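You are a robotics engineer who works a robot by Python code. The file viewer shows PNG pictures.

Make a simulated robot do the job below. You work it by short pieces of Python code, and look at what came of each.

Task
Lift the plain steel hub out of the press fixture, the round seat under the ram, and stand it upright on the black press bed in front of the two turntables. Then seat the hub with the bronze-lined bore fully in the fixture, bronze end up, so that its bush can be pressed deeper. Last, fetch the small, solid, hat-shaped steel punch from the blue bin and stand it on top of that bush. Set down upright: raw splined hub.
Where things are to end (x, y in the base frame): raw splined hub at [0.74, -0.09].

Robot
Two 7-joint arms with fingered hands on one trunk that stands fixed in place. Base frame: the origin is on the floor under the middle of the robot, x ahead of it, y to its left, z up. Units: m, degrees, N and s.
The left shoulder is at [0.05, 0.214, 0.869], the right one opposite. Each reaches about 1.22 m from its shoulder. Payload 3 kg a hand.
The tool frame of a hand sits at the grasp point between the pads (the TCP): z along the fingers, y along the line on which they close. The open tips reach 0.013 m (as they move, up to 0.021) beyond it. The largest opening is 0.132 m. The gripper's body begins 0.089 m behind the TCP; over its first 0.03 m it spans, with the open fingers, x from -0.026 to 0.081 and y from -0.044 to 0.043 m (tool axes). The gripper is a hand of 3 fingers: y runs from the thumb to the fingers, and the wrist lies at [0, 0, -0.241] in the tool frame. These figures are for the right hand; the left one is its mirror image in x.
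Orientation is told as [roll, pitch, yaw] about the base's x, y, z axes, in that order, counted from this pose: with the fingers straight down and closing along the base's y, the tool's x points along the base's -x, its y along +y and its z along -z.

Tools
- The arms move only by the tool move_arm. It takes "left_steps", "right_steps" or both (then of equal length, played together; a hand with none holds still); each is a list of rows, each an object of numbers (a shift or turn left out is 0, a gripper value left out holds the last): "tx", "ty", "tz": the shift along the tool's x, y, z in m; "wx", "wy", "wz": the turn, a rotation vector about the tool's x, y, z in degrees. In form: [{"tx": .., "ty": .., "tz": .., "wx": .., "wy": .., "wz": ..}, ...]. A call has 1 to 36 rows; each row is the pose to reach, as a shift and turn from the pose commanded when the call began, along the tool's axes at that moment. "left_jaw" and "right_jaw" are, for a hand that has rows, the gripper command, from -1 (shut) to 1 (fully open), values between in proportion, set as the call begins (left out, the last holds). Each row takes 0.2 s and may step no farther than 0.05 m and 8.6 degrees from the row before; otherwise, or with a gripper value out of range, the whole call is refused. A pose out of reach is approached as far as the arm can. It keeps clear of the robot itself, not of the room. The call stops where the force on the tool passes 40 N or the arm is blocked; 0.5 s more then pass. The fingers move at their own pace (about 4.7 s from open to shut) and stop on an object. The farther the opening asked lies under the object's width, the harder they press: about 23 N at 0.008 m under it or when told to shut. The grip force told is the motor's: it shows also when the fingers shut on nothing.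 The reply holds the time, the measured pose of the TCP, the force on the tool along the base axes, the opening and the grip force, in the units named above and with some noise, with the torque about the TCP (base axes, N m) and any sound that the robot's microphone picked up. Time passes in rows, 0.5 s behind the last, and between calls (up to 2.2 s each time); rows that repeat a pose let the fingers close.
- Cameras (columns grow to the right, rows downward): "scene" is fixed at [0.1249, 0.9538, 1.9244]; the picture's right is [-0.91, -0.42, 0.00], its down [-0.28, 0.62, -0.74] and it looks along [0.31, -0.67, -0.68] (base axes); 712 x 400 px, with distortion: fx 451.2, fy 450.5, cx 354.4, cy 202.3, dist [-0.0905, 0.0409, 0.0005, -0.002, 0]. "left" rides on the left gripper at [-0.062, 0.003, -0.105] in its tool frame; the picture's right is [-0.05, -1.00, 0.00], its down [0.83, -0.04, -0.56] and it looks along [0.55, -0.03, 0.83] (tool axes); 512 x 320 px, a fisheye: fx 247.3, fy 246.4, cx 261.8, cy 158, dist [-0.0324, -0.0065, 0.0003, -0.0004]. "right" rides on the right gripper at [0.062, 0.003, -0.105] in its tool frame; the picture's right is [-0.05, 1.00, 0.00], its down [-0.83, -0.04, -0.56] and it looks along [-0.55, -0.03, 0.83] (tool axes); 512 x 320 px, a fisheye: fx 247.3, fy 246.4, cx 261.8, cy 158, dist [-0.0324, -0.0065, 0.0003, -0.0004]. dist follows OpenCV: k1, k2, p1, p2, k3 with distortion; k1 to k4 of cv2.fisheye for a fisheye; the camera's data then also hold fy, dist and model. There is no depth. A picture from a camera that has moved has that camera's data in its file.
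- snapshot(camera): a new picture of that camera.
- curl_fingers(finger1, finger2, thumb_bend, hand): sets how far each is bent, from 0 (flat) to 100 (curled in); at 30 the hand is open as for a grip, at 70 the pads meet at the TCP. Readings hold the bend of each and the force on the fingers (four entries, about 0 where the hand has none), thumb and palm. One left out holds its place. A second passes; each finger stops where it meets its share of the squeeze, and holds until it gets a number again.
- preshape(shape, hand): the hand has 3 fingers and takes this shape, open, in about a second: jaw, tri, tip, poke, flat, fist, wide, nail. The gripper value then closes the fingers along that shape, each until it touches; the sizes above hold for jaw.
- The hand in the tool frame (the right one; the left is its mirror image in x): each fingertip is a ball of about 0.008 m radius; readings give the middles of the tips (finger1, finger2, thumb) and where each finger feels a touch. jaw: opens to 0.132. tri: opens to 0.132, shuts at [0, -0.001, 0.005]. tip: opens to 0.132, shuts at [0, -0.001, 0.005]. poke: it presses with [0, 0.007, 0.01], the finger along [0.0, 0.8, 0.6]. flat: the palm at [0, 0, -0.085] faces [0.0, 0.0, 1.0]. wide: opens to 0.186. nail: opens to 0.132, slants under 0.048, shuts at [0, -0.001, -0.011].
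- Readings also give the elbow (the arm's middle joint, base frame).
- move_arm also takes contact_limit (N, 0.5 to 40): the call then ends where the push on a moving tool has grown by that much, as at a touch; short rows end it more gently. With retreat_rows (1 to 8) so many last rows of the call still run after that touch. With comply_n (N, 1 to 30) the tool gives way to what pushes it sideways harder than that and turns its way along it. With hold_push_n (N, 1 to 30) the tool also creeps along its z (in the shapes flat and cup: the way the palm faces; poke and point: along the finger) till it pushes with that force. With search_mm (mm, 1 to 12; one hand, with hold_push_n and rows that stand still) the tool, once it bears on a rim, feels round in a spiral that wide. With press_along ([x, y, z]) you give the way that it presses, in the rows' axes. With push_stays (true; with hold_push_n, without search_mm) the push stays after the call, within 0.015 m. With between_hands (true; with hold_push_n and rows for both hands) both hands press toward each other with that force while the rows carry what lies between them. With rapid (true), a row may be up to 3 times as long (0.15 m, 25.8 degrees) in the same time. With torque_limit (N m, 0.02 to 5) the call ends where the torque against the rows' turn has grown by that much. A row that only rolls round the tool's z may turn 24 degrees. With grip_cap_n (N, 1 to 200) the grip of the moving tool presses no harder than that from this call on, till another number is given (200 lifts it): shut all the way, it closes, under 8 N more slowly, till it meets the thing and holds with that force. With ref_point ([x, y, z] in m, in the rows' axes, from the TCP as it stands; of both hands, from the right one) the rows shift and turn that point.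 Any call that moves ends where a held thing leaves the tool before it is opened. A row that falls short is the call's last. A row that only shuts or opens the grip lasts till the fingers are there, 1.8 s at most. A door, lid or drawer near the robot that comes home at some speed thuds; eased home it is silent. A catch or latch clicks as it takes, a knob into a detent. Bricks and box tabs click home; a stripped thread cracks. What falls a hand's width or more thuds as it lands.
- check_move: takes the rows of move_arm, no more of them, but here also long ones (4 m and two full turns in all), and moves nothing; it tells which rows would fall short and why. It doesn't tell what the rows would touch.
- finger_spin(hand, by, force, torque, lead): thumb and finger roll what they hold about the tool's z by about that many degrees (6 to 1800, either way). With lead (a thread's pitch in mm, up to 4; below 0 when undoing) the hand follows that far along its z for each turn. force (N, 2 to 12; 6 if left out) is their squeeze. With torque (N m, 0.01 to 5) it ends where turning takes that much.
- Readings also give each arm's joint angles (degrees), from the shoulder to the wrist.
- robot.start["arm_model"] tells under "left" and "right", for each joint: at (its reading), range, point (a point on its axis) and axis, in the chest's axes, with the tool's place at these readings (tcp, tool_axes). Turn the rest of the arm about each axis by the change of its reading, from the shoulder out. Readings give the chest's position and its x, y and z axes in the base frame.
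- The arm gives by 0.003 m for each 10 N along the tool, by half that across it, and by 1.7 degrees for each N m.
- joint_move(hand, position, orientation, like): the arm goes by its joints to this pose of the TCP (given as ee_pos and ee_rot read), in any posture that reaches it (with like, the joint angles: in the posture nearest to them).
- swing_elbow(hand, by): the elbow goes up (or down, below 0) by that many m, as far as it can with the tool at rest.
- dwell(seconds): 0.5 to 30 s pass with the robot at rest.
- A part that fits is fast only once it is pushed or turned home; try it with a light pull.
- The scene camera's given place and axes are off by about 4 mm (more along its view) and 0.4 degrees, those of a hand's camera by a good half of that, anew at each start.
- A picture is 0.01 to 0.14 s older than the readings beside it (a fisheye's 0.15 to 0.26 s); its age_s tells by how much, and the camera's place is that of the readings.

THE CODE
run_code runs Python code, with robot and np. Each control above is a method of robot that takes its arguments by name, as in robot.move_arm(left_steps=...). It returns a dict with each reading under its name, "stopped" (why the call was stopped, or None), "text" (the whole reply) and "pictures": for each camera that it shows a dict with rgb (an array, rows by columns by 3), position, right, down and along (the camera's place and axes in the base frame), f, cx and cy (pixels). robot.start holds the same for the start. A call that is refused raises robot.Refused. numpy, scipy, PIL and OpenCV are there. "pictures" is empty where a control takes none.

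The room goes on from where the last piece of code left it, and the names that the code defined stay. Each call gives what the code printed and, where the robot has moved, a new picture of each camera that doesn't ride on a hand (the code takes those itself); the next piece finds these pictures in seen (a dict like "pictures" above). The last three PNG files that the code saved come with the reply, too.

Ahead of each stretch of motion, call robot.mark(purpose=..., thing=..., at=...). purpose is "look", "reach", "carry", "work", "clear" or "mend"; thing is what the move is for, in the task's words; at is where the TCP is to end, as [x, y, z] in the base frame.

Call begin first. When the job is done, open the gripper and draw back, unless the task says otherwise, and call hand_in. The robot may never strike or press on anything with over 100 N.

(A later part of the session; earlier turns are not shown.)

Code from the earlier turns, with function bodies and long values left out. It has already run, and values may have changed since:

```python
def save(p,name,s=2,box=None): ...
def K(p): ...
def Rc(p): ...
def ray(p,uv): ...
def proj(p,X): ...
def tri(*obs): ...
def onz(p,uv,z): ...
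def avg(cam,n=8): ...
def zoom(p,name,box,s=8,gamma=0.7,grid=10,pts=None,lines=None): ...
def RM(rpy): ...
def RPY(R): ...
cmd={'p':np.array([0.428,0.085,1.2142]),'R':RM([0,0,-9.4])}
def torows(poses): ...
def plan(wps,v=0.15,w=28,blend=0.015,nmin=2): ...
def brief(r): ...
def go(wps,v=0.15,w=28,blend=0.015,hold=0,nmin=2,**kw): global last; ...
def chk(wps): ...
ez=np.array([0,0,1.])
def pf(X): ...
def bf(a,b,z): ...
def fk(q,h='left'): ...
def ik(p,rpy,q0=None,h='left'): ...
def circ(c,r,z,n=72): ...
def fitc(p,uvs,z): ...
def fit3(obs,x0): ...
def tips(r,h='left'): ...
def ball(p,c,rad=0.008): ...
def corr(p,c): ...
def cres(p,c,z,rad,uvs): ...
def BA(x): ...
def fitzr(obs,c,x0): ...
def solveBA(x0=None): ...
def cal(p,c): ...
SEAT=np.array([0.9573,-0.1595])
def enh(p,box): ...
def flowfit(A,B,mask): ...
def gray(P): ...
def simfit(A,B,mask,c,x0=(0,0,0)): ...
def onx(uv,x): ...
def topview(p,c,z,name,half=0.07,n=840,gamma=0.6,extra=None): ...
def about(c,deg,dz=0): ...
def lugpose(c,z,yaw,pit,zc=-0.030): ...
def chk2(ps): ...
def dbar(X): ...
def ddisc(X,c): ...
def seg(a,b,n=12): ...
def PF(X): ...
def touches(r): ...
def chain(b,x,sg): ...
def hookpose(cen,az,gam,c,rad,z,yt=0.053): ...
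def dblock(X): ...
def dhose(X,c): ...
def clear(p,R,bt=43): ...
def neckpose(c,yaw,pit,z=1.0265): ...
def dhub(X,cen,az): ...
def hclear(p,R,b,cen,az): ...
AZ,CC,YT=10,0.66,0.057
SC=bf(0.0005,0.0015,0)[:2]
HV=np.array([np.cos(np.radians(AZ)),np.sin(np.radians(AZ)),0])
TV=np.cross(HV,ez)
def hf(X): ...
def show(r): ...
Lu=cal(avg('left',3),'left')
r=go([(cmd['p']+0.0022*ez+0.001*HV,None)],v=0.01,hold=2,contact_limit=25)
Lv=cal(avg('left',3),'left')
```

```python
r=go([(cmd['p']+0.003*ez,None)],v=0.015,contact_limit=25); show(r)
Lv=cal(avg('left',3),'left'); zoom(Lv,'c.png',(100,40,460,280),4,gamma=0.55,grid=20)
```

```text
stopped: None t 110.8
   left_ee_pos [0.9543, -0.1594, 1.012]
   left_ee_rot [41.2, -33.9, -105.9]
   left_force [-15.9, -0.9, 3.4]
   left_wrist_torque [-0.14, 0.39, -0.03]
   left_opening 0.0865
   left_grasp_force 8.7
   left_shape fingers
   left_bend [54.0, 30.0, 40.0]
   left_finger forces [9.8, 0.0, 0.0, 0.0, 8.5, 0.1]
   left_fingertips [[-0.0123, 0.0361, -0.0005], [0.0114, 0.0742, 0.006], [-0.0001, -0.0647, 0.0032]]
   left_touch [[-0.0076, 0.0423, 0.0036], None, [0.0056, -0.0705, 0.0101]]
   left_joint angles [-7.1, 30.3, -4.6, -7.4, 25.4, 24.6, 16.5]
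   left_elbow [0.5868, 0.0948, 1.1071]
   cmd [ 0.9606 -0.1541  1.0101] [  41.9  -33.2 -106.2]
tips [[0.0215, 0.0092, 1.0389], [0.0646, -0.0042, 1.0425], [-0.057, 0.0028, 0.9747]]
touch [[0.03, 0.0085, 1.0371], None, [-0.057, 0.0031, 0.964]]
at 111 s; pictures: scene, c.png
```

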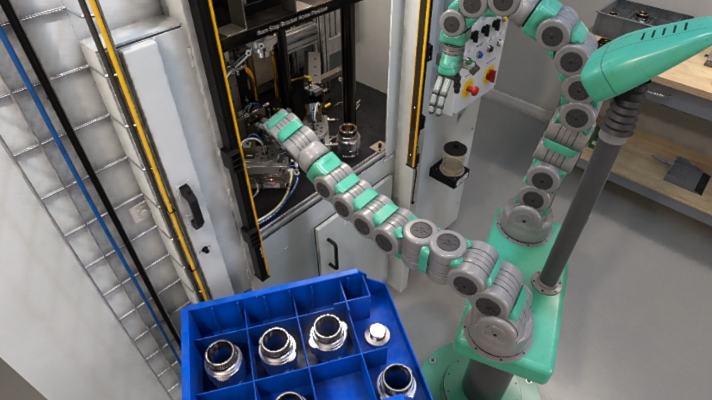

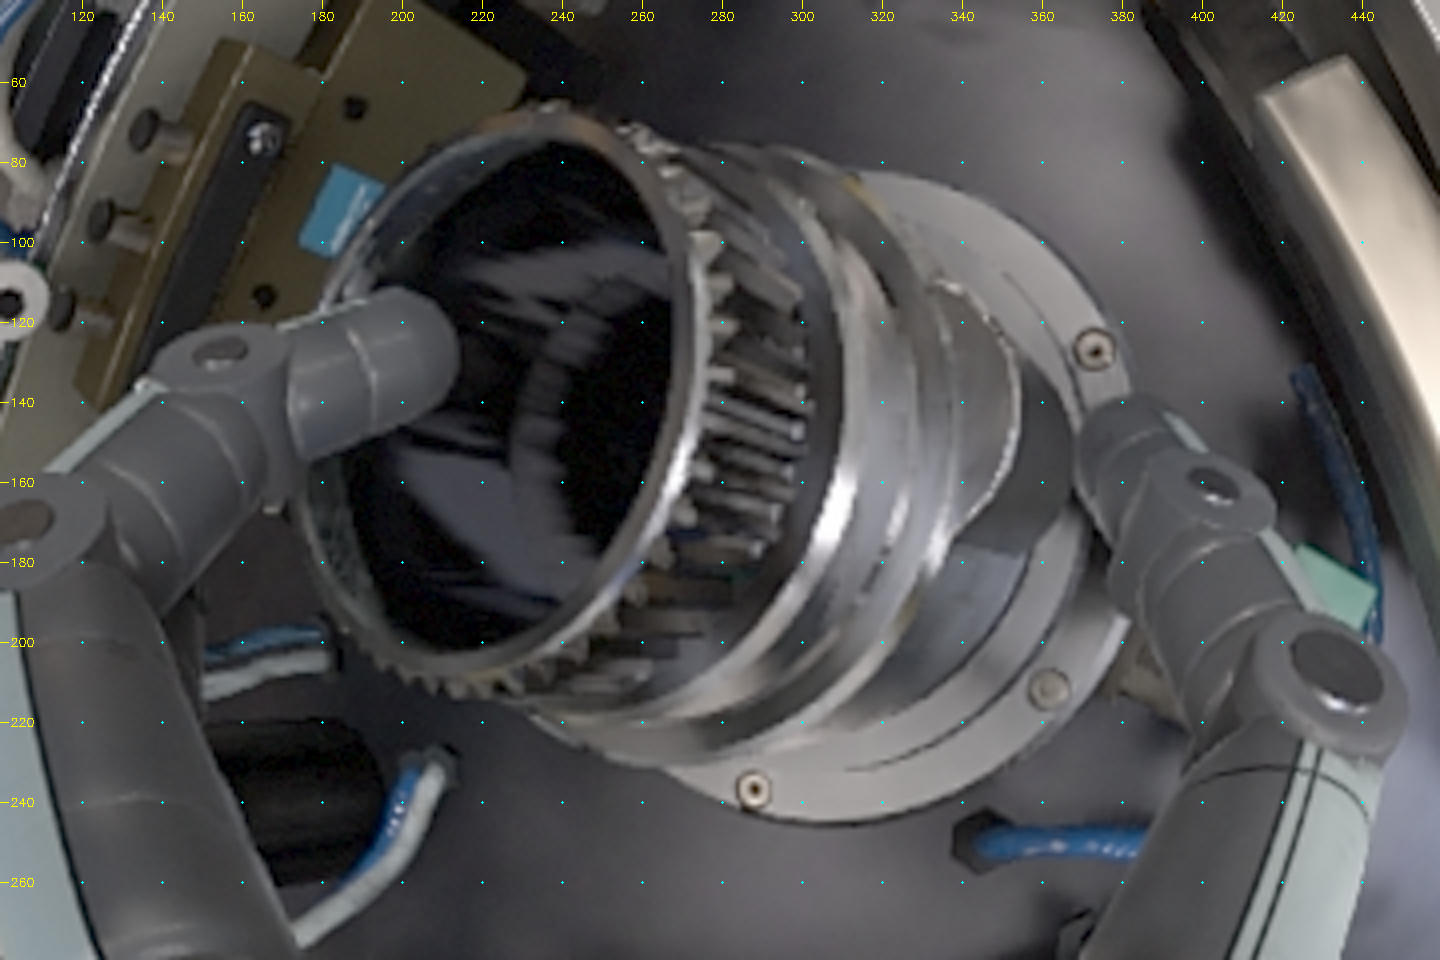

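```python
P_=hookpose(SC,AZ,28.5,CC,0.055,0.9765,YT)
chk2([P_,hookpose(SC,AZ,28.5,CC,0.043,0.973,YT),hookpose(SC,AZ,28.5,CC,0.036,0.973,YT)])
print(clear(*P_,bt=41),hclear(*P_,(50,30,41),SC,13))
r=go([hookpose(SC,AZ,33,CC,0.053,0.977,YT),P_],v=0.02,w=7,blend=0.002,contact_limit=20); show(r)
r=robot.curl_fingers(finger1=35,finger2=27,hand='left'); brief(r); show(r)
Lv=cal(avg('left',3),'left'); zoom(Lv,'c.png',(100,40,460,280),4,gamma=0.55,grid=20)
```

```text
left hand would fall short: row 1, 2, 3 (row 1: the arm can't take that pose from this posture; short by 0.003 m and 2.0 degrees; no clear posture reaches the last pose from here; it does with the tool turned by [7.0, -7.0, 11.0] degrees about the base axes)
[[9, 30, 31, 38, 62], [39, 51, 14, 38, 19], [67, 78, 20, 61, 4], [70, 65, 82, 109, 92]] [np.float64(-10.4), np.float64(12.2), np.float64(-4.6)]
stopped: None t 113.1
   left_ee_pos [0.9505, -0.159, 1.0079]
   left_ee_rot [37.4, -35.3, -103.7]
   left_force [-10.8, 0.5, 2.0]
   left_wrist_torque [-0.04, -0.4, 0.01]
   left_opening 0.0796
   left_grasp_force 5.8
   left_shape fingers
   left_bend [54.0, 30.0, 41.0]
   left_finger forces [11.9, 0.0, 0.1, 0.0, 0.4, 0.0]
   left_fingertips [[-0.0128, 0.0348, 0.0], [0.0114, 0.0742, 0.006], [-0.0006, -0.0585, 0.0038]]
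   left_touch [[-0.0099, 0.0444, 0.0006], None, [0.0017, -0.0509, 0.008]]
   left_joint angles [-14.9, 28.7, 1.1, -4.9, 29.2, 24.4, 13.2]
   left_elbow [0.5819, 0.0847, 1.1315]
   cmd [ 0.9515 -0.1567  1.0063] [  35.9  -35.5 -102.7]
tips [[0.0183, 0.0089, 1.0325], [0.0627, -0.0053, 1.0342], [-0.0574, 0.0025, 0.9768]]
touch [[0.0278, 0.0071, 1.0352], None, [-0.0484, 0.0036, 0.9765]]
stopped: None t 114.1
   left_ee_pos [0.9503, -0.1589, 1.0075]
   left_ee_rot [37.2, -35.2, -103.5]
   left_force [-11.6, 0.7, 1.4]
   left_mean force [-11.72, 0.48, 1.48]
   left_wrist_torque [-0.01, -0.37, -0.01]
   left_opening 0.081
   left_grasp_force 6.3
   left_shape fingers
   left_bend [53.0, 27.0, 41.0]
   left_finger forces [11.4, 0.0, 0.0, 0.0, 0.2, 0.1]
   left_fingertips [[-0.0119, 0.0375, -0.0011], [0.012, 0.0771, 0.0043], [-0.0006, -0.0585, 0.0038]]
   left_touch [[-0.0089, 0.0466, 0.0005], None, None]
   left_joint angles [-15.0, 28.6, 1.0, -4.8, 29.1, 24.3, 13.2]
   left_elbow [0.5807, 0.0851, 1.1299]
tips [[0.0204, 0.0074, 1.0336], [0.0646, -0.007, 1.0359], [-0.0576, 0.0024, 0.9765]]
touch [[0.0299, 0.0062, 1.0353], None, None]
at 114 s; pictures: scene, c.png
```

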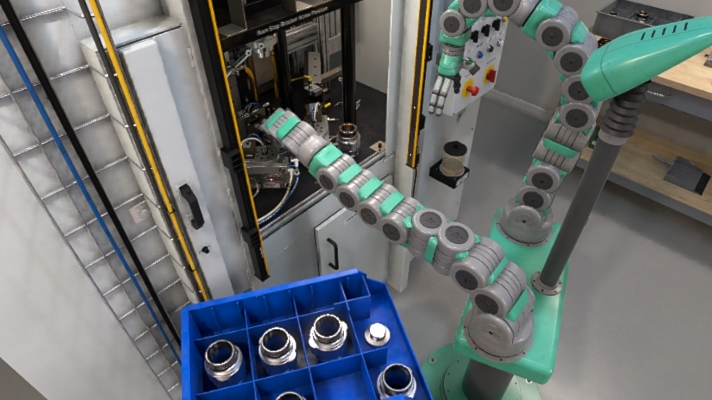

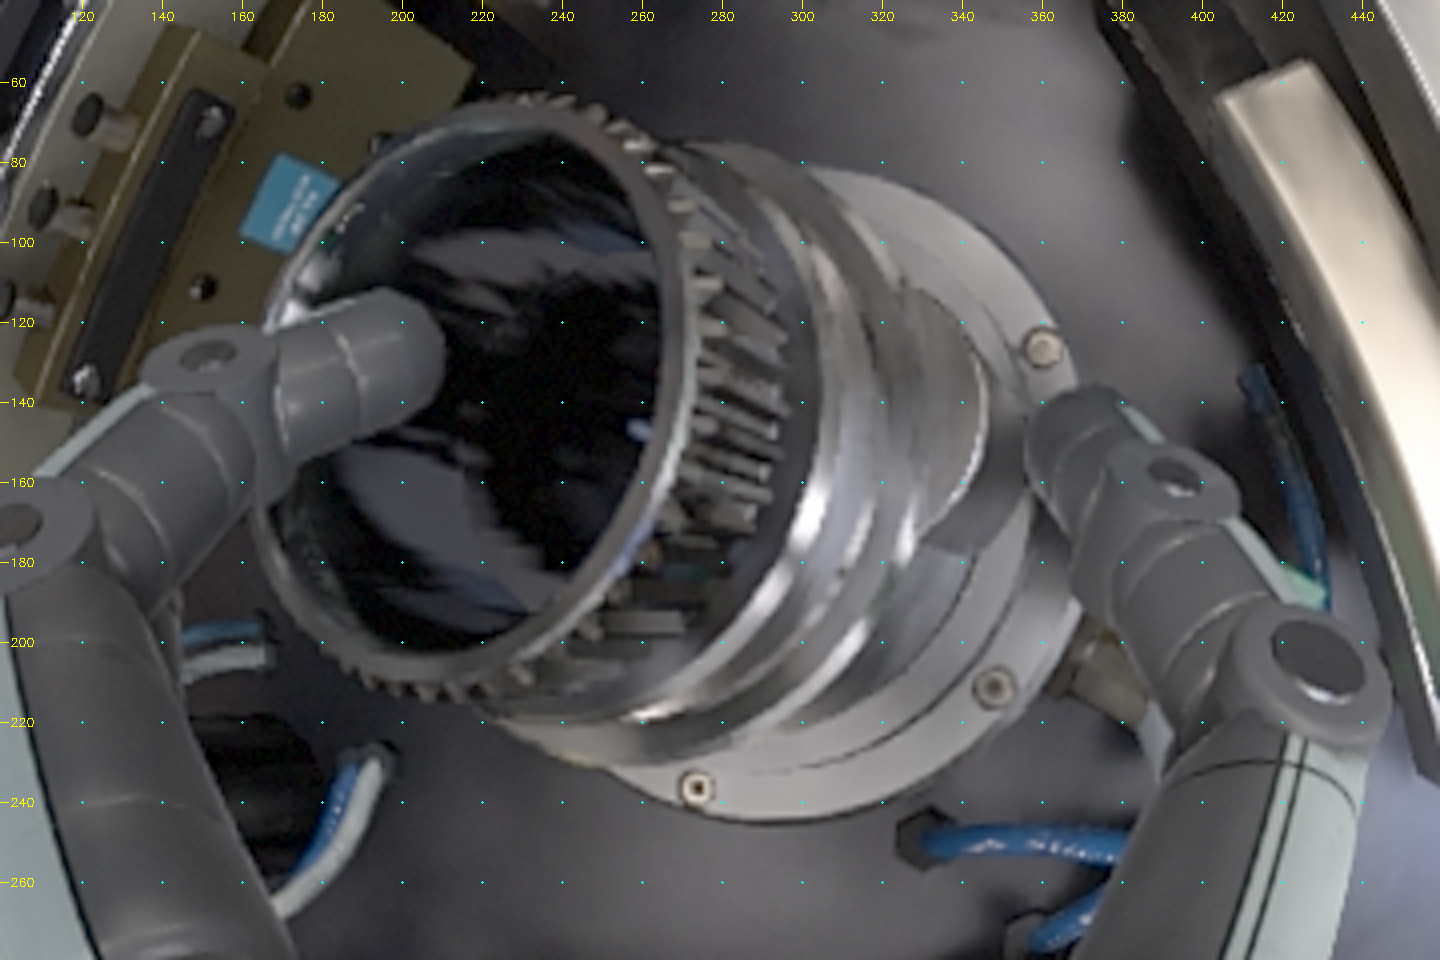

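```python
for az,gam,c in [(10,31,0.66),(10,31,0.70),(10,30,0.72),(14,31,0.66),(14,30,0.70),(14,29,0.72),(16,28,0.74)]:
    ps=[hookpose(SC,az,gam,c,rad,0.973,0.061) for rad in (0.056,0.050,0.044,0.038)]
    zt=ps[0][1][:,2]; print(az,gam,c,'heading',np.degrees(np.arctan2(zt[1],zt[0])).round(),'beta',np.degrees(np.arcsin(-zt[2])).round(),clear(*ps[0],bt=39)[:3],clear(*ps[2],bt=39)[1:3]); chk2(ps)
```

```text
10 31 0.66 heading -50.0 beta 40.0 [[9, 30, 31, 37, 63], [37, 49, 13, 36, 19], [64, 75, 19, 60, 5]] [[43, 57, 9, 37, 15], [70, 82, 18, 60, 0]]
left hand would fall short: row 3, 4 (row 3: the arm can't take that pose from this posture; short by 0.004 m and 0.0 degrees; no clear posture reaches the last pose from here; it does with the tool turned by [7.0, -7.0, 12.0] degrees about the base axes)
10 31 0.7 heading -52.0 beta 38.0 [[11, 31, 26, 34, 58], [38, 53, 7, 32, 10], [66, 79, 13, 55, -3]] [[45, 60, 3, 33, 7], [72, 85, 13, 55, -8]]
left hand would fall short: row 4 (row 4: the arm can't take that pose from this posture; short by 0.008 m and 0.0 degrees; no clear posture reaches the last pose from here; it does with the tool turned by [6.0, -7.0, 12.0] degrees about the base axes)
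10 30 0.72 heading -54.0 beta 37.0 [[12, 32, 22, 32, 55], [40, 55, 3, 29, 6], [68, 82, 11, 53, -8]] [[47, 63, 0, 31, 3], [74, 88, 11, 53, -14]]
left hand would fall short: row 3, 4 (row 3: the arm can't take that pose from this posture; short by 0.006 m and 0.0 degrees; no clear posture reaches the last pose from here; it does with the tool turned by [6.0, -6.0, 12.0] degrees about the base axes)
14 31 0.66 heading -46.0 beta 40.0 [[5, 25, 37, 40, 69], [33, 43, 18, 37, 24], [60, 69, 20, 60, 12]] [[39, 51, 14, 38, 20], [65, 76, 19, 60, 6]]
every row is in reach
14 30 0.7 heading -49.0 beta 38.0 [[7, 27, 31, 37, 64], [34, 47, 12, 33, 15], [62, 73, 14, 55, 2]] [[41, 56, 8, 34, 11], [67, 80, 13, 55, -3]]
every row is in reach
14 29 0.72 heading -51.0 beta 37.0 [[9, 29, 28, 36, 61], [36, 50, 8, 30, 9], [63, 76, 11, 52, -2]] [[43, 59, 4, 31, 6], [69, 83, 10, 52, -9]]
left hand would fall short: row 4 (row 4: the arm can't take that pose from this posture; short by 0.003 m and 0.0 degrees; no clear posture reaches the last pose from here; it does with the tool turned by [7.0, -6.0, 12.0] degrees about the base axes)
16 28 0.74 heading -51.0 beta 36.0 [[8, 28, 28, 36, 62], [35, 50, 7, 29, 7], [62, 76, 8, 50, -5]] [[43, 59, 2, 29, 4], [68, 83, 8, 50, -12]]
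every row is in reach
at 114 s; pictures: scene
```

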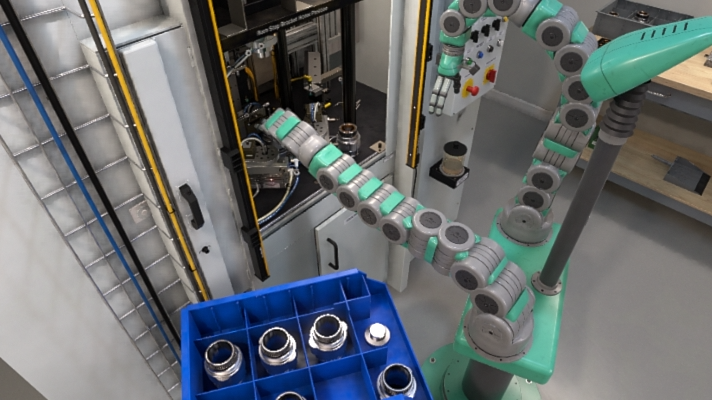

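```python
r=robot.curl_fingers(thumb_bend=37.5,hand='left'); print(r['left_fingertips'],r['left_finger forces']); show(r)
YT=-r['left_fingertips'][2][1]
SC2=SC-0.0035*TV[:2]; AZ2,CC=14.5,0.67
r=go([hookpose(SC2,AZ2,30.5,CC,0.057,0.9752,YT),hookpose(SC2,AZ2,30.5,CC,0.046,0.9745,YT)],v=0.015,w=8,blend=0.002,contact_limit=22); show(r)
Lv=cal(avg('left',3),'left'); zoom(Lv,'c.png',(100,40,460,280),4,gamma=0.55,grid=20)
```

```text
[[-0.0119, 0.0375, -0.0011], [0.012, 0.0771, 0.0043], [-0.0006, -0.0628, 0.0039]] [10.9, 0.1, 0.0, 0.1, 0.0, 0.0]
tips [[0.0202, 0.0076, 1.0333], [0.0645, -0.0068, 1.0356], [-0.0614, 0.0026, 0.974]]
touch [[0.0297, 0.0061, 1.0358], None, None]
stopped: None t 117.3
   left_ee_pos [0.9557, -0.1537, 1.0105]
   left_ee_rot [38.6, -34.8, -100.6]
   left_force [-16.2, -2.3, 6.7]
   left_wrist_torque [-0.1, 0.3, -0.1]
   left_opening 0.0905
   left_grasp_force 11.0
   left_shape fingers
   left_bend [53.0, 27.0, 36.0]
   left_finger forces [13.6, 0.1, 0.0, 0.0, 8.1, 0.0]
   left_fingertips [[-0.012, 0.0379, -0.0025], [0.012, 0.0771, 0.0043], [-0.0003, -0.0672, 0.0053]]
   left_touch [[-0.0073, 0.0437, 0.0011], None, [0.005, -0.0734, 0.0124]]
   left_joint angles [-16.4, 25.4, 1.4, 0.5, 28.0, 20.0, 10.4]
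   left_elbow [0.5644, 0.08, 1.1766]
   cmd [ 0.9634 -0.1505  1.0089] [  38.4  -35.3 -100.1]
tips [[0.0262, 0.0005, 1.0384], [0.0696, -0.0159, 1.0404], [-0.0571, 0.0026, 0.9728]]
touch [[0.0341, -0.0011, 1.0363], None, [-0.0579, 0.0034, 0.9621]]
at 117 s; pictures: scene, c.png
```

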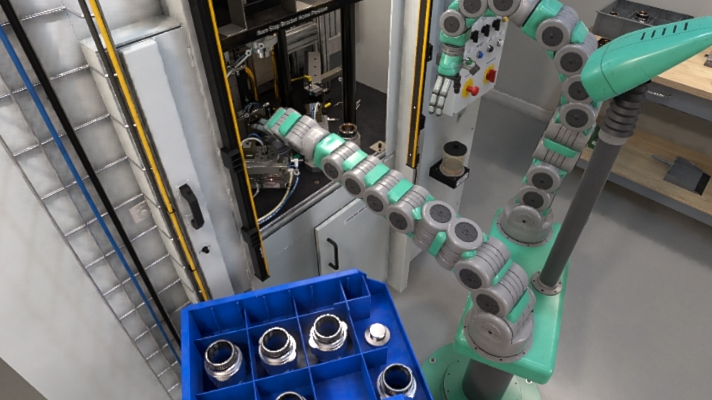

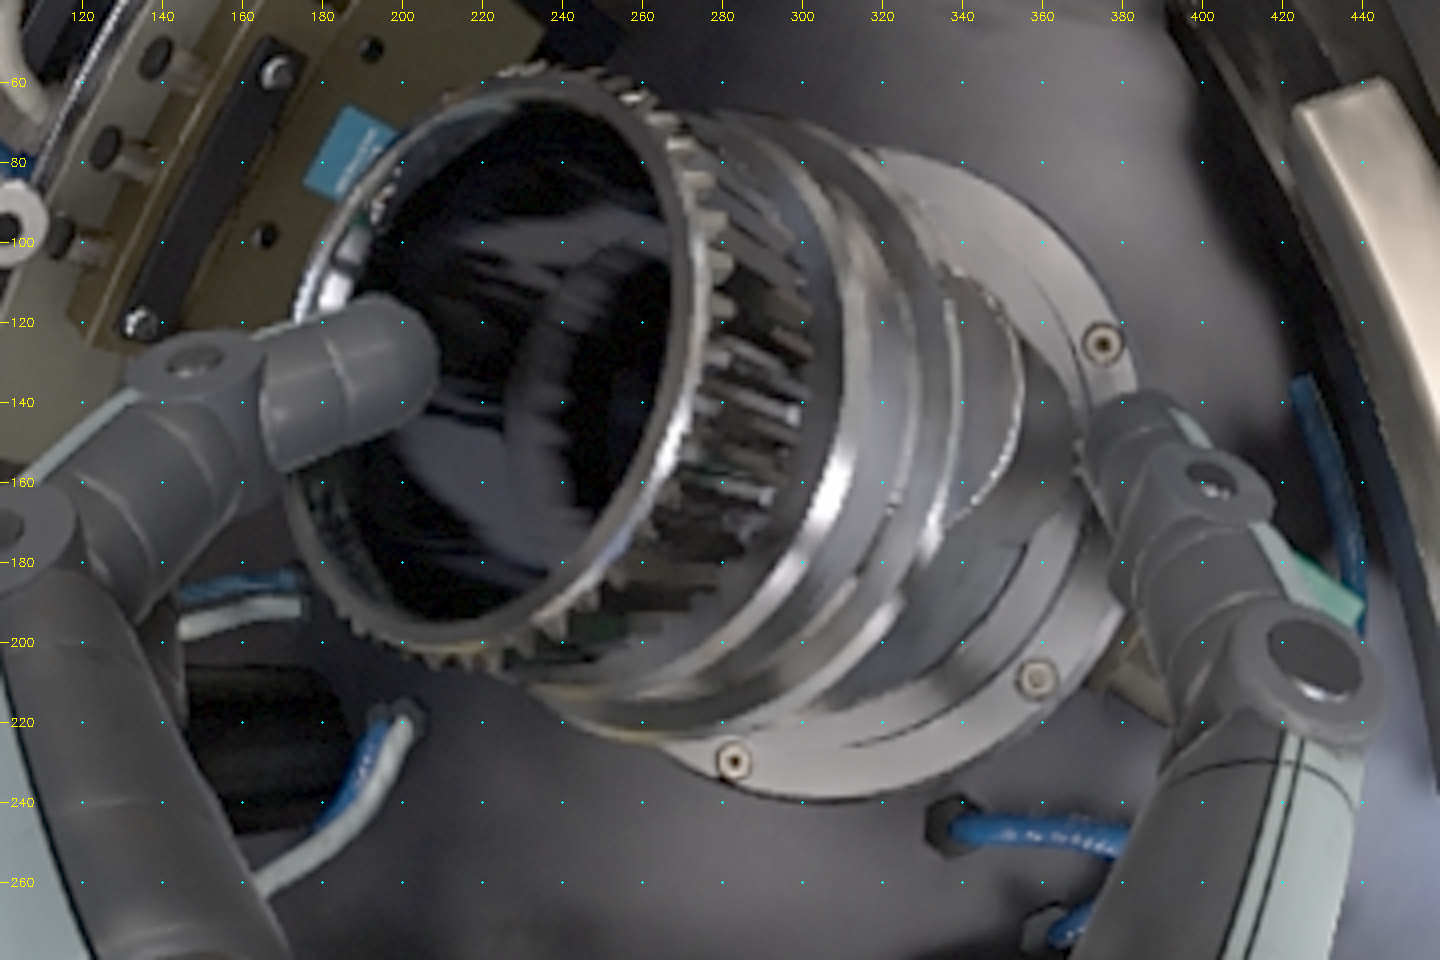

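```python
r=robot.curl_fingers(thumb_bend=70,hand='left'); print(r['left_finger forces']); show(r)
r=robot.dwell(seconds=0.6); brief(r); show(r)
Lv=cal(avg('left',3),'left'); zoom(Lv,'c.png',(100,40,460,280),4,gamma=0.55,grid=20)
```

```text
[12.2, 0.0, 0.0, 0.0, 16.9, 0.0]
tips [[0.0267, -0.0, 1.0388], [0.0682, -0.0156, 1.0386], [-0.0539, 0.002, 0.9754]]
touch [[0.0358, -0.0018, 1.0364], None, [-0.0533, 0.0024, 0.9684]]
stopped: None t 118.9
   left_ee_pos [0.9538, -0.1541, 1.0098]
   left_ee_rot [37.6, -35.1, -100.2]
   left_force [-21.3, -3.7, 5.6]
   left_mean force [-22.17, -2.79, 5.8]
   left_wrist_torque [0.02, 0.6, -0.32]
   left_opening 0.0874
   left_grasp_force 14.6
   left_shape fingers
   left_bend [52.0, 27.0, 38.0]
   left_finger forces [12.3, 0.0, 0.0, 0.0, 16.7, 0.0]
   left_fingertips [[-0.0118, 0.0404, -0.0031], [0.012, 0.0771, 0.0043], [0.0003, -0.061, 0.0058]]
   left_touch [[-0.0073, 0.0469, 0.0006], None, [0.004, -0.0635, 0.0116]]
   left_joint angles [-16.5, 25.6, 1.6, 0.1, 28.0, 20.5, 11.2]
   left_elbow [0.5657, 0.0796, 1.1716]
tips [[0.0267, -0.0, 1.0388], [0.0682, -0.0156, 1.0386], [-0.0539, 0.002, 0.9754]]
touch [[0.0351, -0.0015, 1.037], None, [-0.0526, 0.003, 0.9683]]
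at 119 s; pictures: scene, c.png
```

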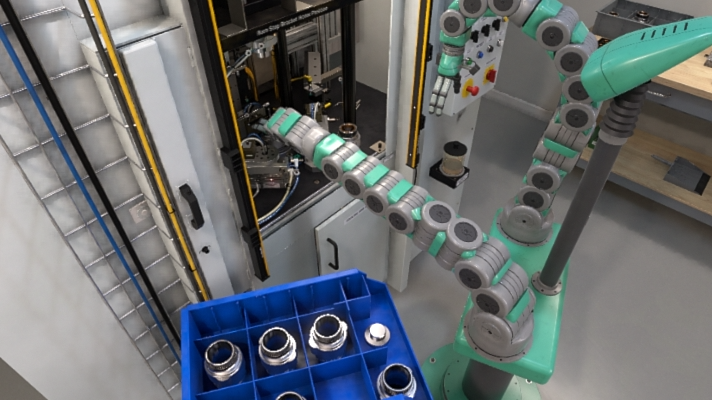

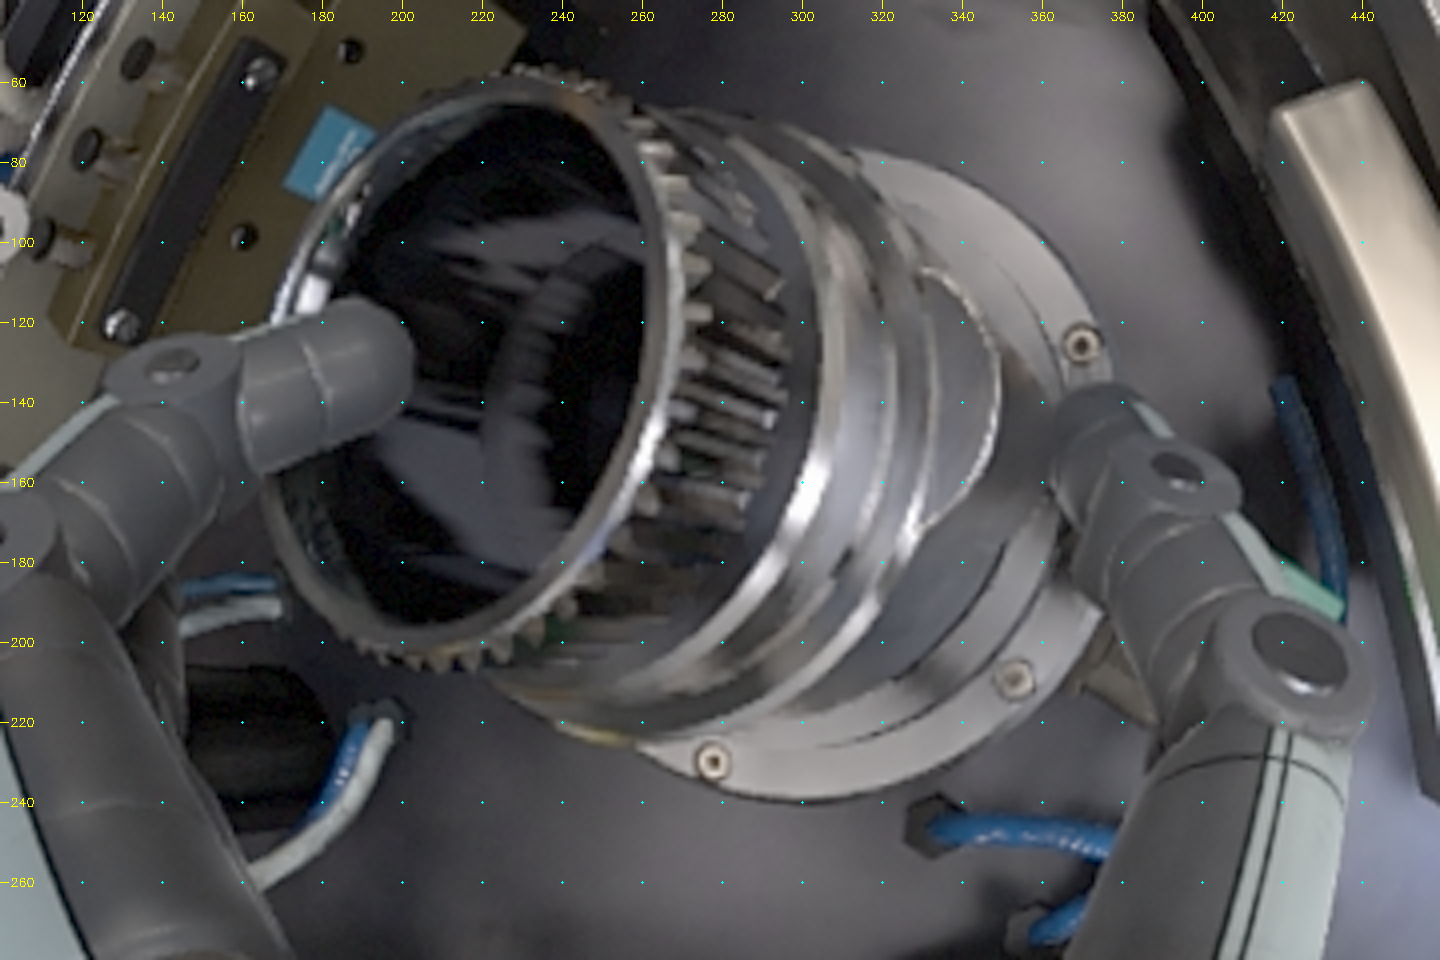

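```python
P_=hookpose(SC2,AZ2,29.3,CC,0.0465,0.9785,YT); chk2([P_])
r=go([P_],v=0.012,w=5,hold=1,contact_limit=15); show(r)
Lv=cal(avg('left',3),'left'); zoom(Lv,'c.png',(100,40,460,280),4,gamma=0.55,grid=20)
```

```text
every row is in reach
stopped: None t 120.1
   left_ee_pos [0.9543, -0.1542, 1.01]
   left_ee_rot [37.5, -35.2, -100.0]
   left_force [-21.7, -3.6, 0.4]
   left_wrist_torque [0.09, 0.28, -0.26]
   left_opening 0.0873
   left_grasp_force 14.3
   left_shape fingers
   left_bend [52.0, 27.0, 38.0]
   left_finger forces [12.3, 0.0, 0.1, 0.1, 15.2, 0.0]
   left_fingertips [[-0.0118, 0.0404, -0.0031], [0.012, 0.0771, 0.0043], [0.0003, -0.061, 0.0058]]
   left_touch [[-0.0074, 0.0468, 0.0004], None, [0.0023, -0.06, 0.009]]
   left_joint angles [-16.6, 25.8, 1.6, -0.2, 27.9, 20.8, 11.6]
   left_elbow [0.5686, 0.0797, 1.1678]
   cmd [ 0.9636 -0.1505  1.0118] [ 37.1 -35.8 -99.3]
tips [[0.0272, 0.0001, 1.0389], [0.0687, -0.0156, 1.0386], [-0.0535, 0.0024, 0.9757]]
touch [[0.0354, -0.0015, 1.0373], None, [-0.0507, 0.0028, 0.973]]
at 120 s; pictures: scene, c.png
```

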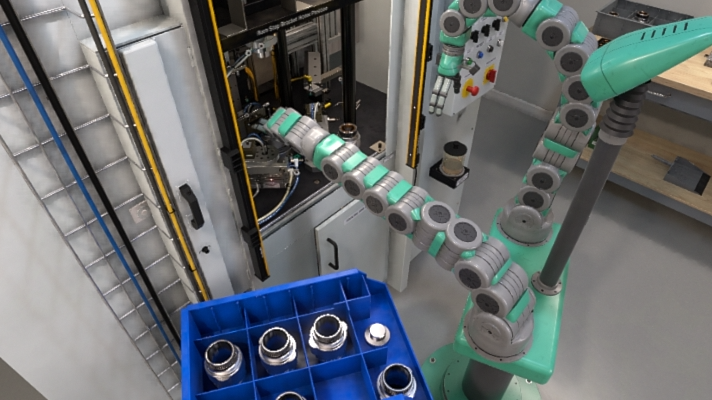

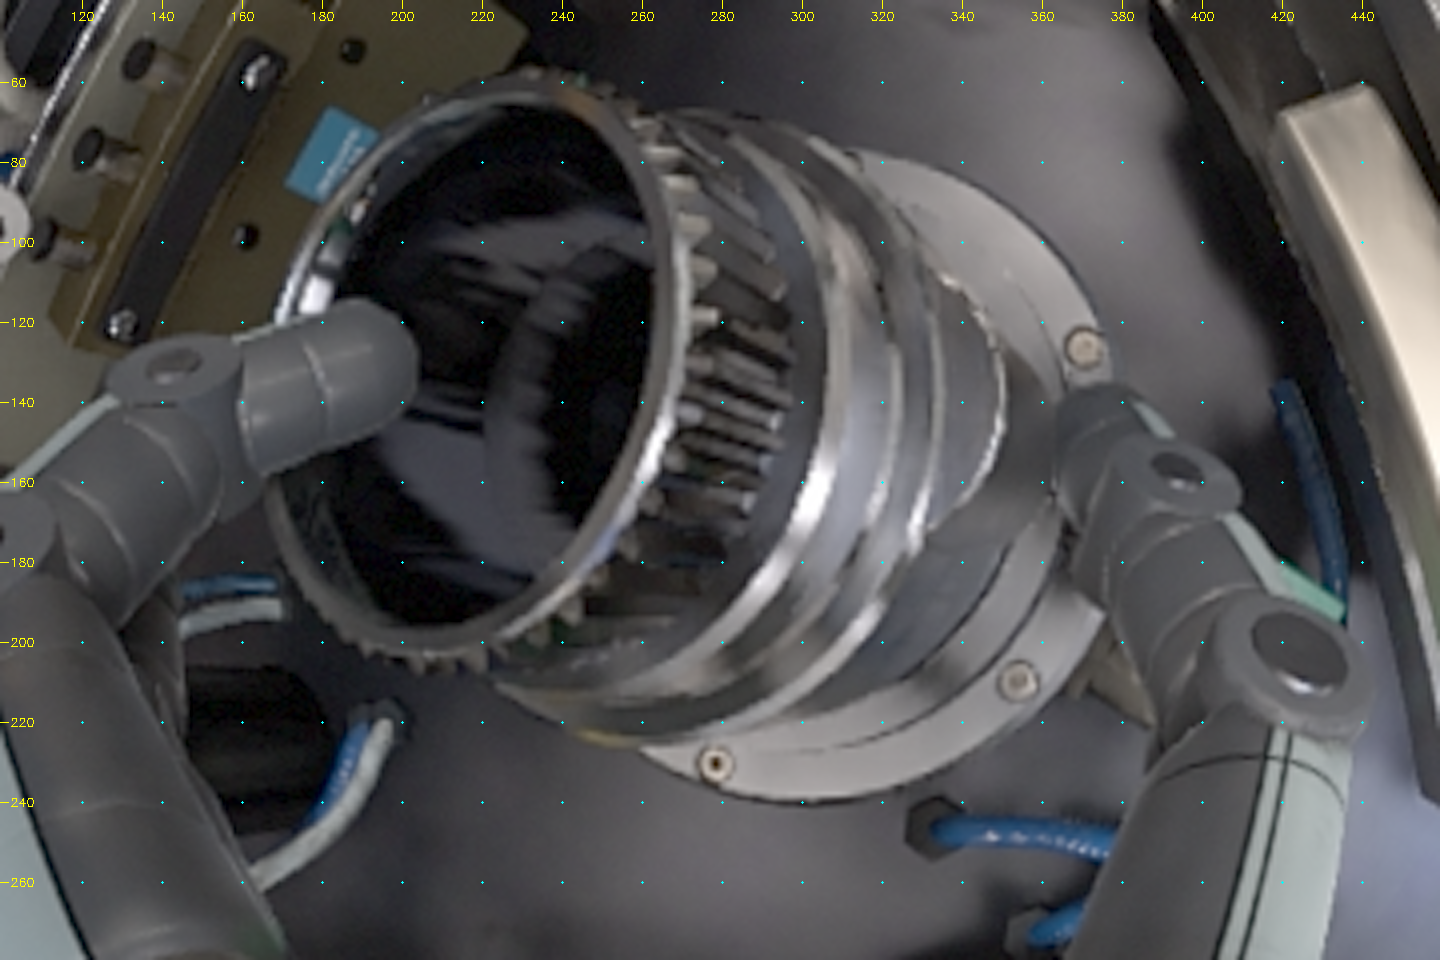

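```python
P_=hookpose(SC2,AZ2,28.8,CC,0.046,0.9828,YT); chk2([P_])
r=go([P_],v=0.012,w=5,hold=1,contact_limit=15); show(r)
Lw=cal(avg('left',3),'left'); zoom(Lw,'c.png',(100,40,460,280),4,gamma=0.55,grid=20)
```

```text
every row is in reach
stopped: None t 121.3
   left_ee_pos [0.9568, -0.1542, 1.011]
   left_ee_rot [37.3, -35.1, -100.2]
   left_force [-20.7, -3.2, -1.9]
   left_wrist_torque [0.17, -0.19, -0.27]
   left_opening 0.0894
   left_grasp_force 11.6
   left_shape fingers
   left_bend [52.0, 27.0, 37.0]
   left_finger forces [12.2, 0.0, 0.0, 0.0, 11.5, 0.0]
   left_fingertips [[-0.0125, 0.0408, -0.0042], [0.012, 0.0771, 0.0043], [-0.0005, -0.063, 0.0058]]
   left_touch [[-0.0067, 0.0465, 0.0], None, [0.0001, -0.0568, 0.0063]]
   left_joint angles [-15.1, 27.1, 0.7, -2.4, 26.9, 22.3, 14.4]
   left_elbow [0.5761, 0.0798, 1.1526]
   cmd [ 0.9643 -0.1503  1.0157] [ 36.5 -36.  -99. ]
tips [[0.0294, 0.0006, 1.0411], [0.0713, -0.0147, 1.0395], [-0.0531, 0.0032, 0.9763]]
touch [[0.0377, -0.0015, 1.0379], None, [-0.0473, 0.0027, 0.9787]]
at 121 s; pictures: scene, c.png
```

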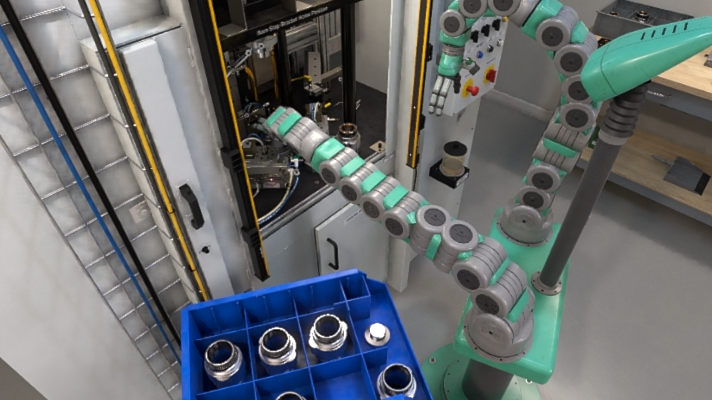

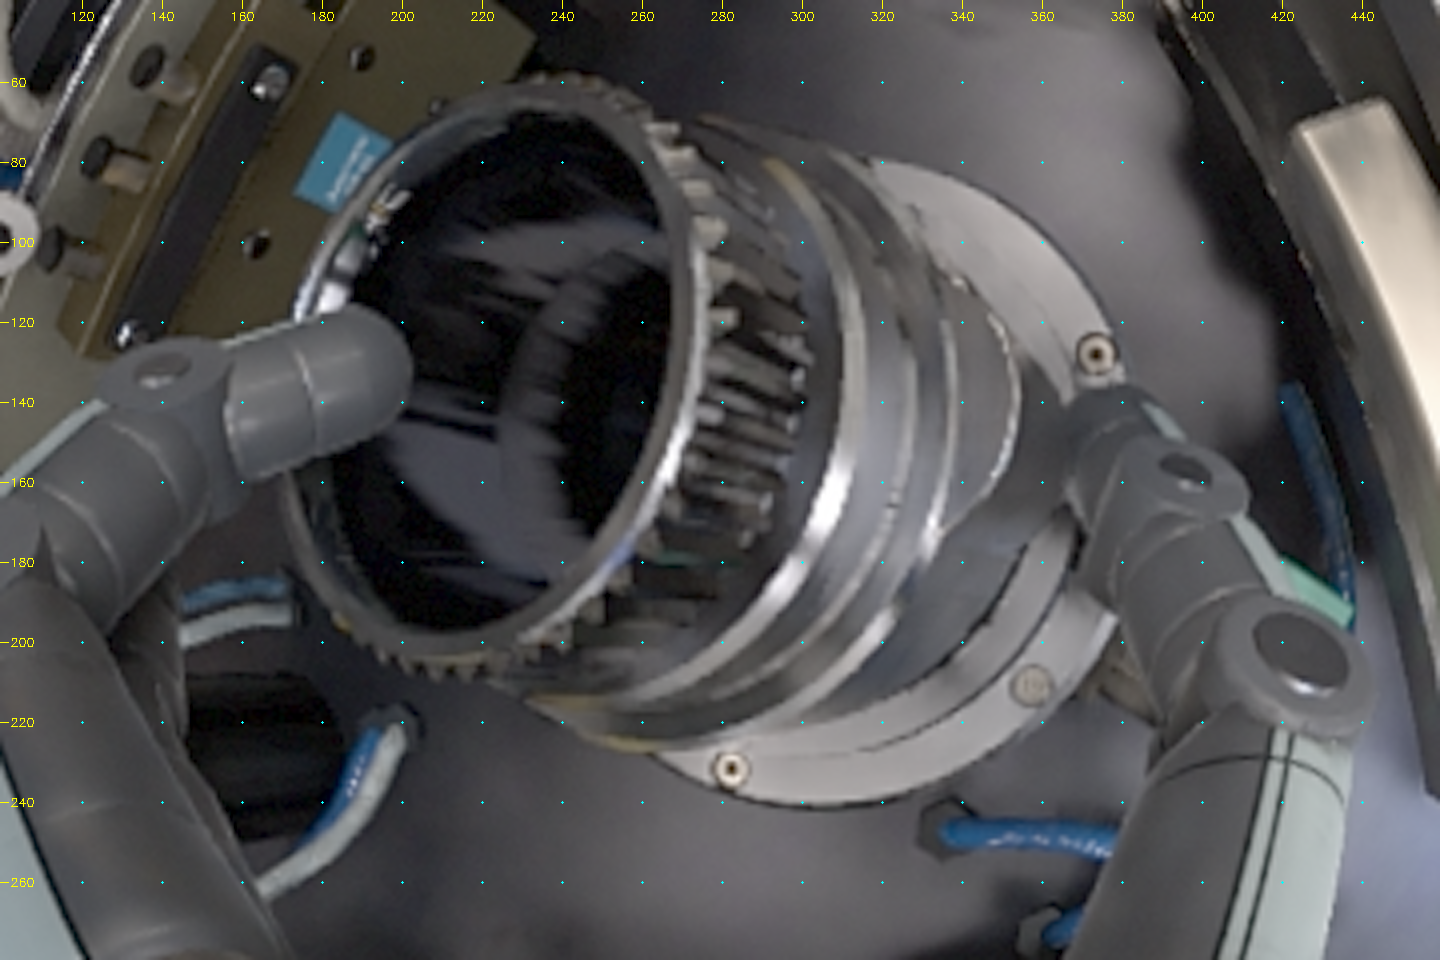

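```python
r=robot.curl_fingers(thumb_bend=70,hand='left'); print(r['left_finger forces'],r['left_force']); show(r)
P_=hookpose(SC2,AZ2,29.3,CC,0.042,0.9775,YT); chk2([P_])
r=go([hookpose(SC2,AZ2,29.3,CC,0.0435,0.981,YT),P_],v=0.008,w=5,blend=0.001,hold=1); show(r)
Lw=cal(avg('left',3),'left'); zoom(Lw,'c.png',(100,40,460,280),4,gamma=0.55,grid=20)
```

```text
[10.5, 0.1, 0.1, 0.1, 7.0, 0.0] [-15.0, -4.5, -1.9]
tips [[0.0308, 0.0005, 1.0447], [0.0726, -0.0151, 1.0434], [-0.0538, 0.0025, 0.9788]]
touch [[0.0396, -0.0013, 1.0423], None, [-0.0474, 0.0014, 0.9798]]
every row is in reach
stopped: None t 124.1
   left_ee_pos [0.9609, -0.1548, 1.0182]
   left_ee_rot [38.7, -35.2, -100.5]
   left_force [-18.7, -3.0, 14.1]
   left_wrist_torque [-0.05, -0.24, -0.05]
   left_opening 0.0927
   left_grasp_force 14.2
   left_shape fingers
   left_bend [54.0, 27.0, 38.0]
   left_finger forces [18.7, 0.0, 0.0, 0.0, 8.8, 0.1]
   left_fingertips [[-0.0122, 0.0379, -0.0052], [0.012, 0.0771, 0.0043], [-0.0006, -0.0691, 0.0022]]
   left_touch [[-0.0075, 0.0409, 0.0015], None, [0.002, -0.0627, 0.0051]]
   left_joint angles [-15.2, 27.6, 0.8, -3.4, 26.6, 22.5, 15.3]
   left_elbow [0.5776, 0.0795, 1.1489]
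   cmd [ 0.9679 -0.1494  1.0108] [ 37.1 -35.8 -99.3]
tips [[0.03, 0.0007, 1.0479], [0.0746, -0.0143, 1.0479], [-0.0553, 0.0034, 0.9818]]
touch [[0.0368, 0.0012, 1.0425], None, [-0.0478, 0.0028, 0.9818]]
at 124 s; pictures: scene, c.png
```

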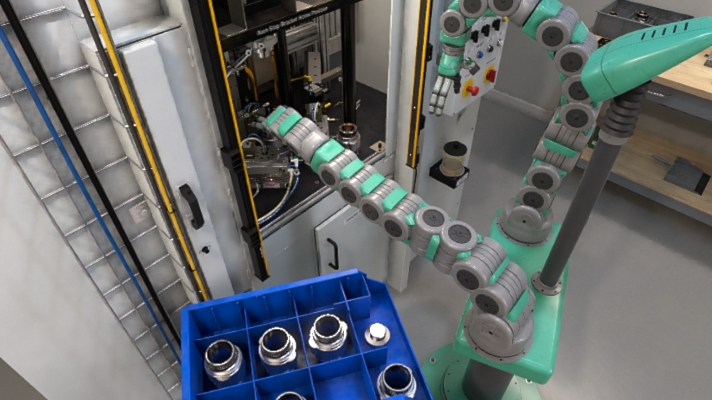

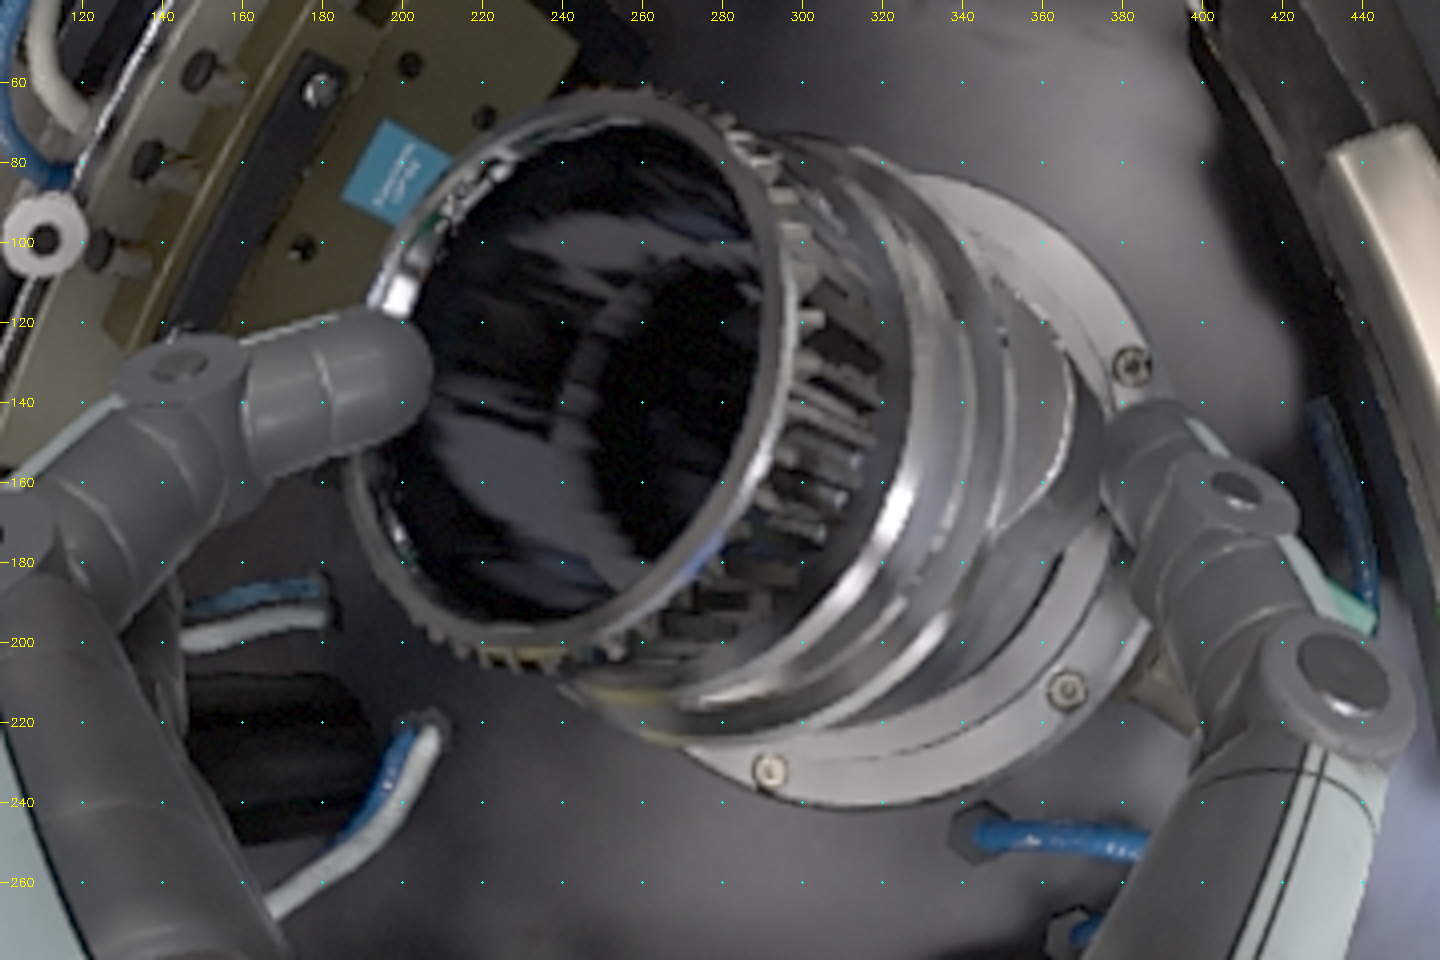

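```python
def st(r):
    t=tips(r); T=[None if q is None else np.array(r['left_ee_pos'])+RM(r['left_ee_rot'])@np.array(q) for q in r.get('left_touch',[None]*3)]
    f=np.array(r.get('left_mean force',r['left_force'])); R=RM(r['left_ee_rot'])
    print('stop',r['stopped'],'F(h,t,z)',np.round([f@HV,f@TV,f[2]],1),'ff',r['left_finger forces'],'bend',r['left_bend'],'gam',np.degrees(np.arcsin(R[2,1])).round(1))
    for i in range(3): print('   ',hf(t[i]),r['left_fingertips'][i][1:],None if T[i] is None else (1000*(np.array(hf(T[i]))-hf(t[i]))).round(1))
import io,contextlib
def q(wps,**kw):
    with contextlib.redirect_stdout(io.StringIO()): r=go(wps,**kw)
    st(r); return r
def pic(name='c.png',box=(100,40,460,280),n=3):
    P=cal(avg('left',n),'left'); zoom(P,name,box,4,gamma=0.55,grid=20); return P
SC2=SC-0.001*TV[:2]; YT=0.053
P_=hookpose(SC2,11.5,30,CC,0.0605,0.9785,YT); print(clear(*P_,bt=43)); chk2([P_,hookpose(SC2,13,30,CC,0.042,0.976,YT),hookpose(SC2,14,30,CC,0.031,0.976,YT)])
r=q([hookpose(SC2,13,30,CC,0.058,0.981,0.065)],v=0.02,w=8)
r=robot.curl_fingers(finger1=53,hand='left')
r=q([P_],v=0.02,w=8,contact_limit=12)
r=robot.curl_fingers(thumb_bend=43.5,hand='left'); st(r); pic()
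```

```text
[[0, 22, 36, 36, 68], [33, 43, 17, 36, 22], [61, 71, 20, 60, 11], [66, 59, 83, 106, 94]]
left hand would fall short: row 3 (row 3: the arm can't take that pose from this posture; short by 0.003 m and 0.0 degrees; no clear posture reaches the last pose from here; it does with the tool turned by [7.0, -6.0, 12.0] degrees about the base axes)
stop None F(h,t,z) [-10.2  -4.   -1.2] ff [8.1, 0.0, 0.0, 0.1, 2.8, 0.1] bend [49.0, 27.0, 40.0] gam 30.9
    [0.0256, 0.0005, 1.0483] [0.0437, -0.0047] [ 5.1  1.9 -7.6]
    [0.0651, -0.0138, 1.0458] [0.0771, 0.0043] None
    [-0.055, 0.0023, 0.9838] [-0.0585, 0.0034] [ 6.9  0.4 -0.8]
stop stopped in row 6 (left hand): the held thing left the tool; the commanded pose is now the measured one F(h,t,z) [ 1.  -1.5 -0.2] ff [0.1, 0.1, 0.0, 0.1, 7.3, 0.0] bend [53.0, 27.0, 42.0] gam 30.0
    [0.0124, 0.008, 1.0273] [0.0362, 0.0049] None
    [0.0554, -0.011, 1.0342] [0.0771, 0.0043] None
    [-0.0552, -0.0031, 0.9835] [-0.0441, -0.0002] [-46.1 -29.   24.5]
stop None F(h,t,z) [-0.9 -0.8  0.2] ff [0.0, 0.1, 0.0, 0.0, 0.0, 0.1] bend [53.0, 27.0, 41.0] gam 30.3
    [0.0126, 0.008, 1.0279] [0.0362, 0.0049] None
    [0.0554, -0.0113, 1.035] [0.0771, 0.0043] None
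    [-0.0637, -0.0011, 0.9752] [-0.0561, 0.0029] None
at 130 s; pictures: scene, c.png
```

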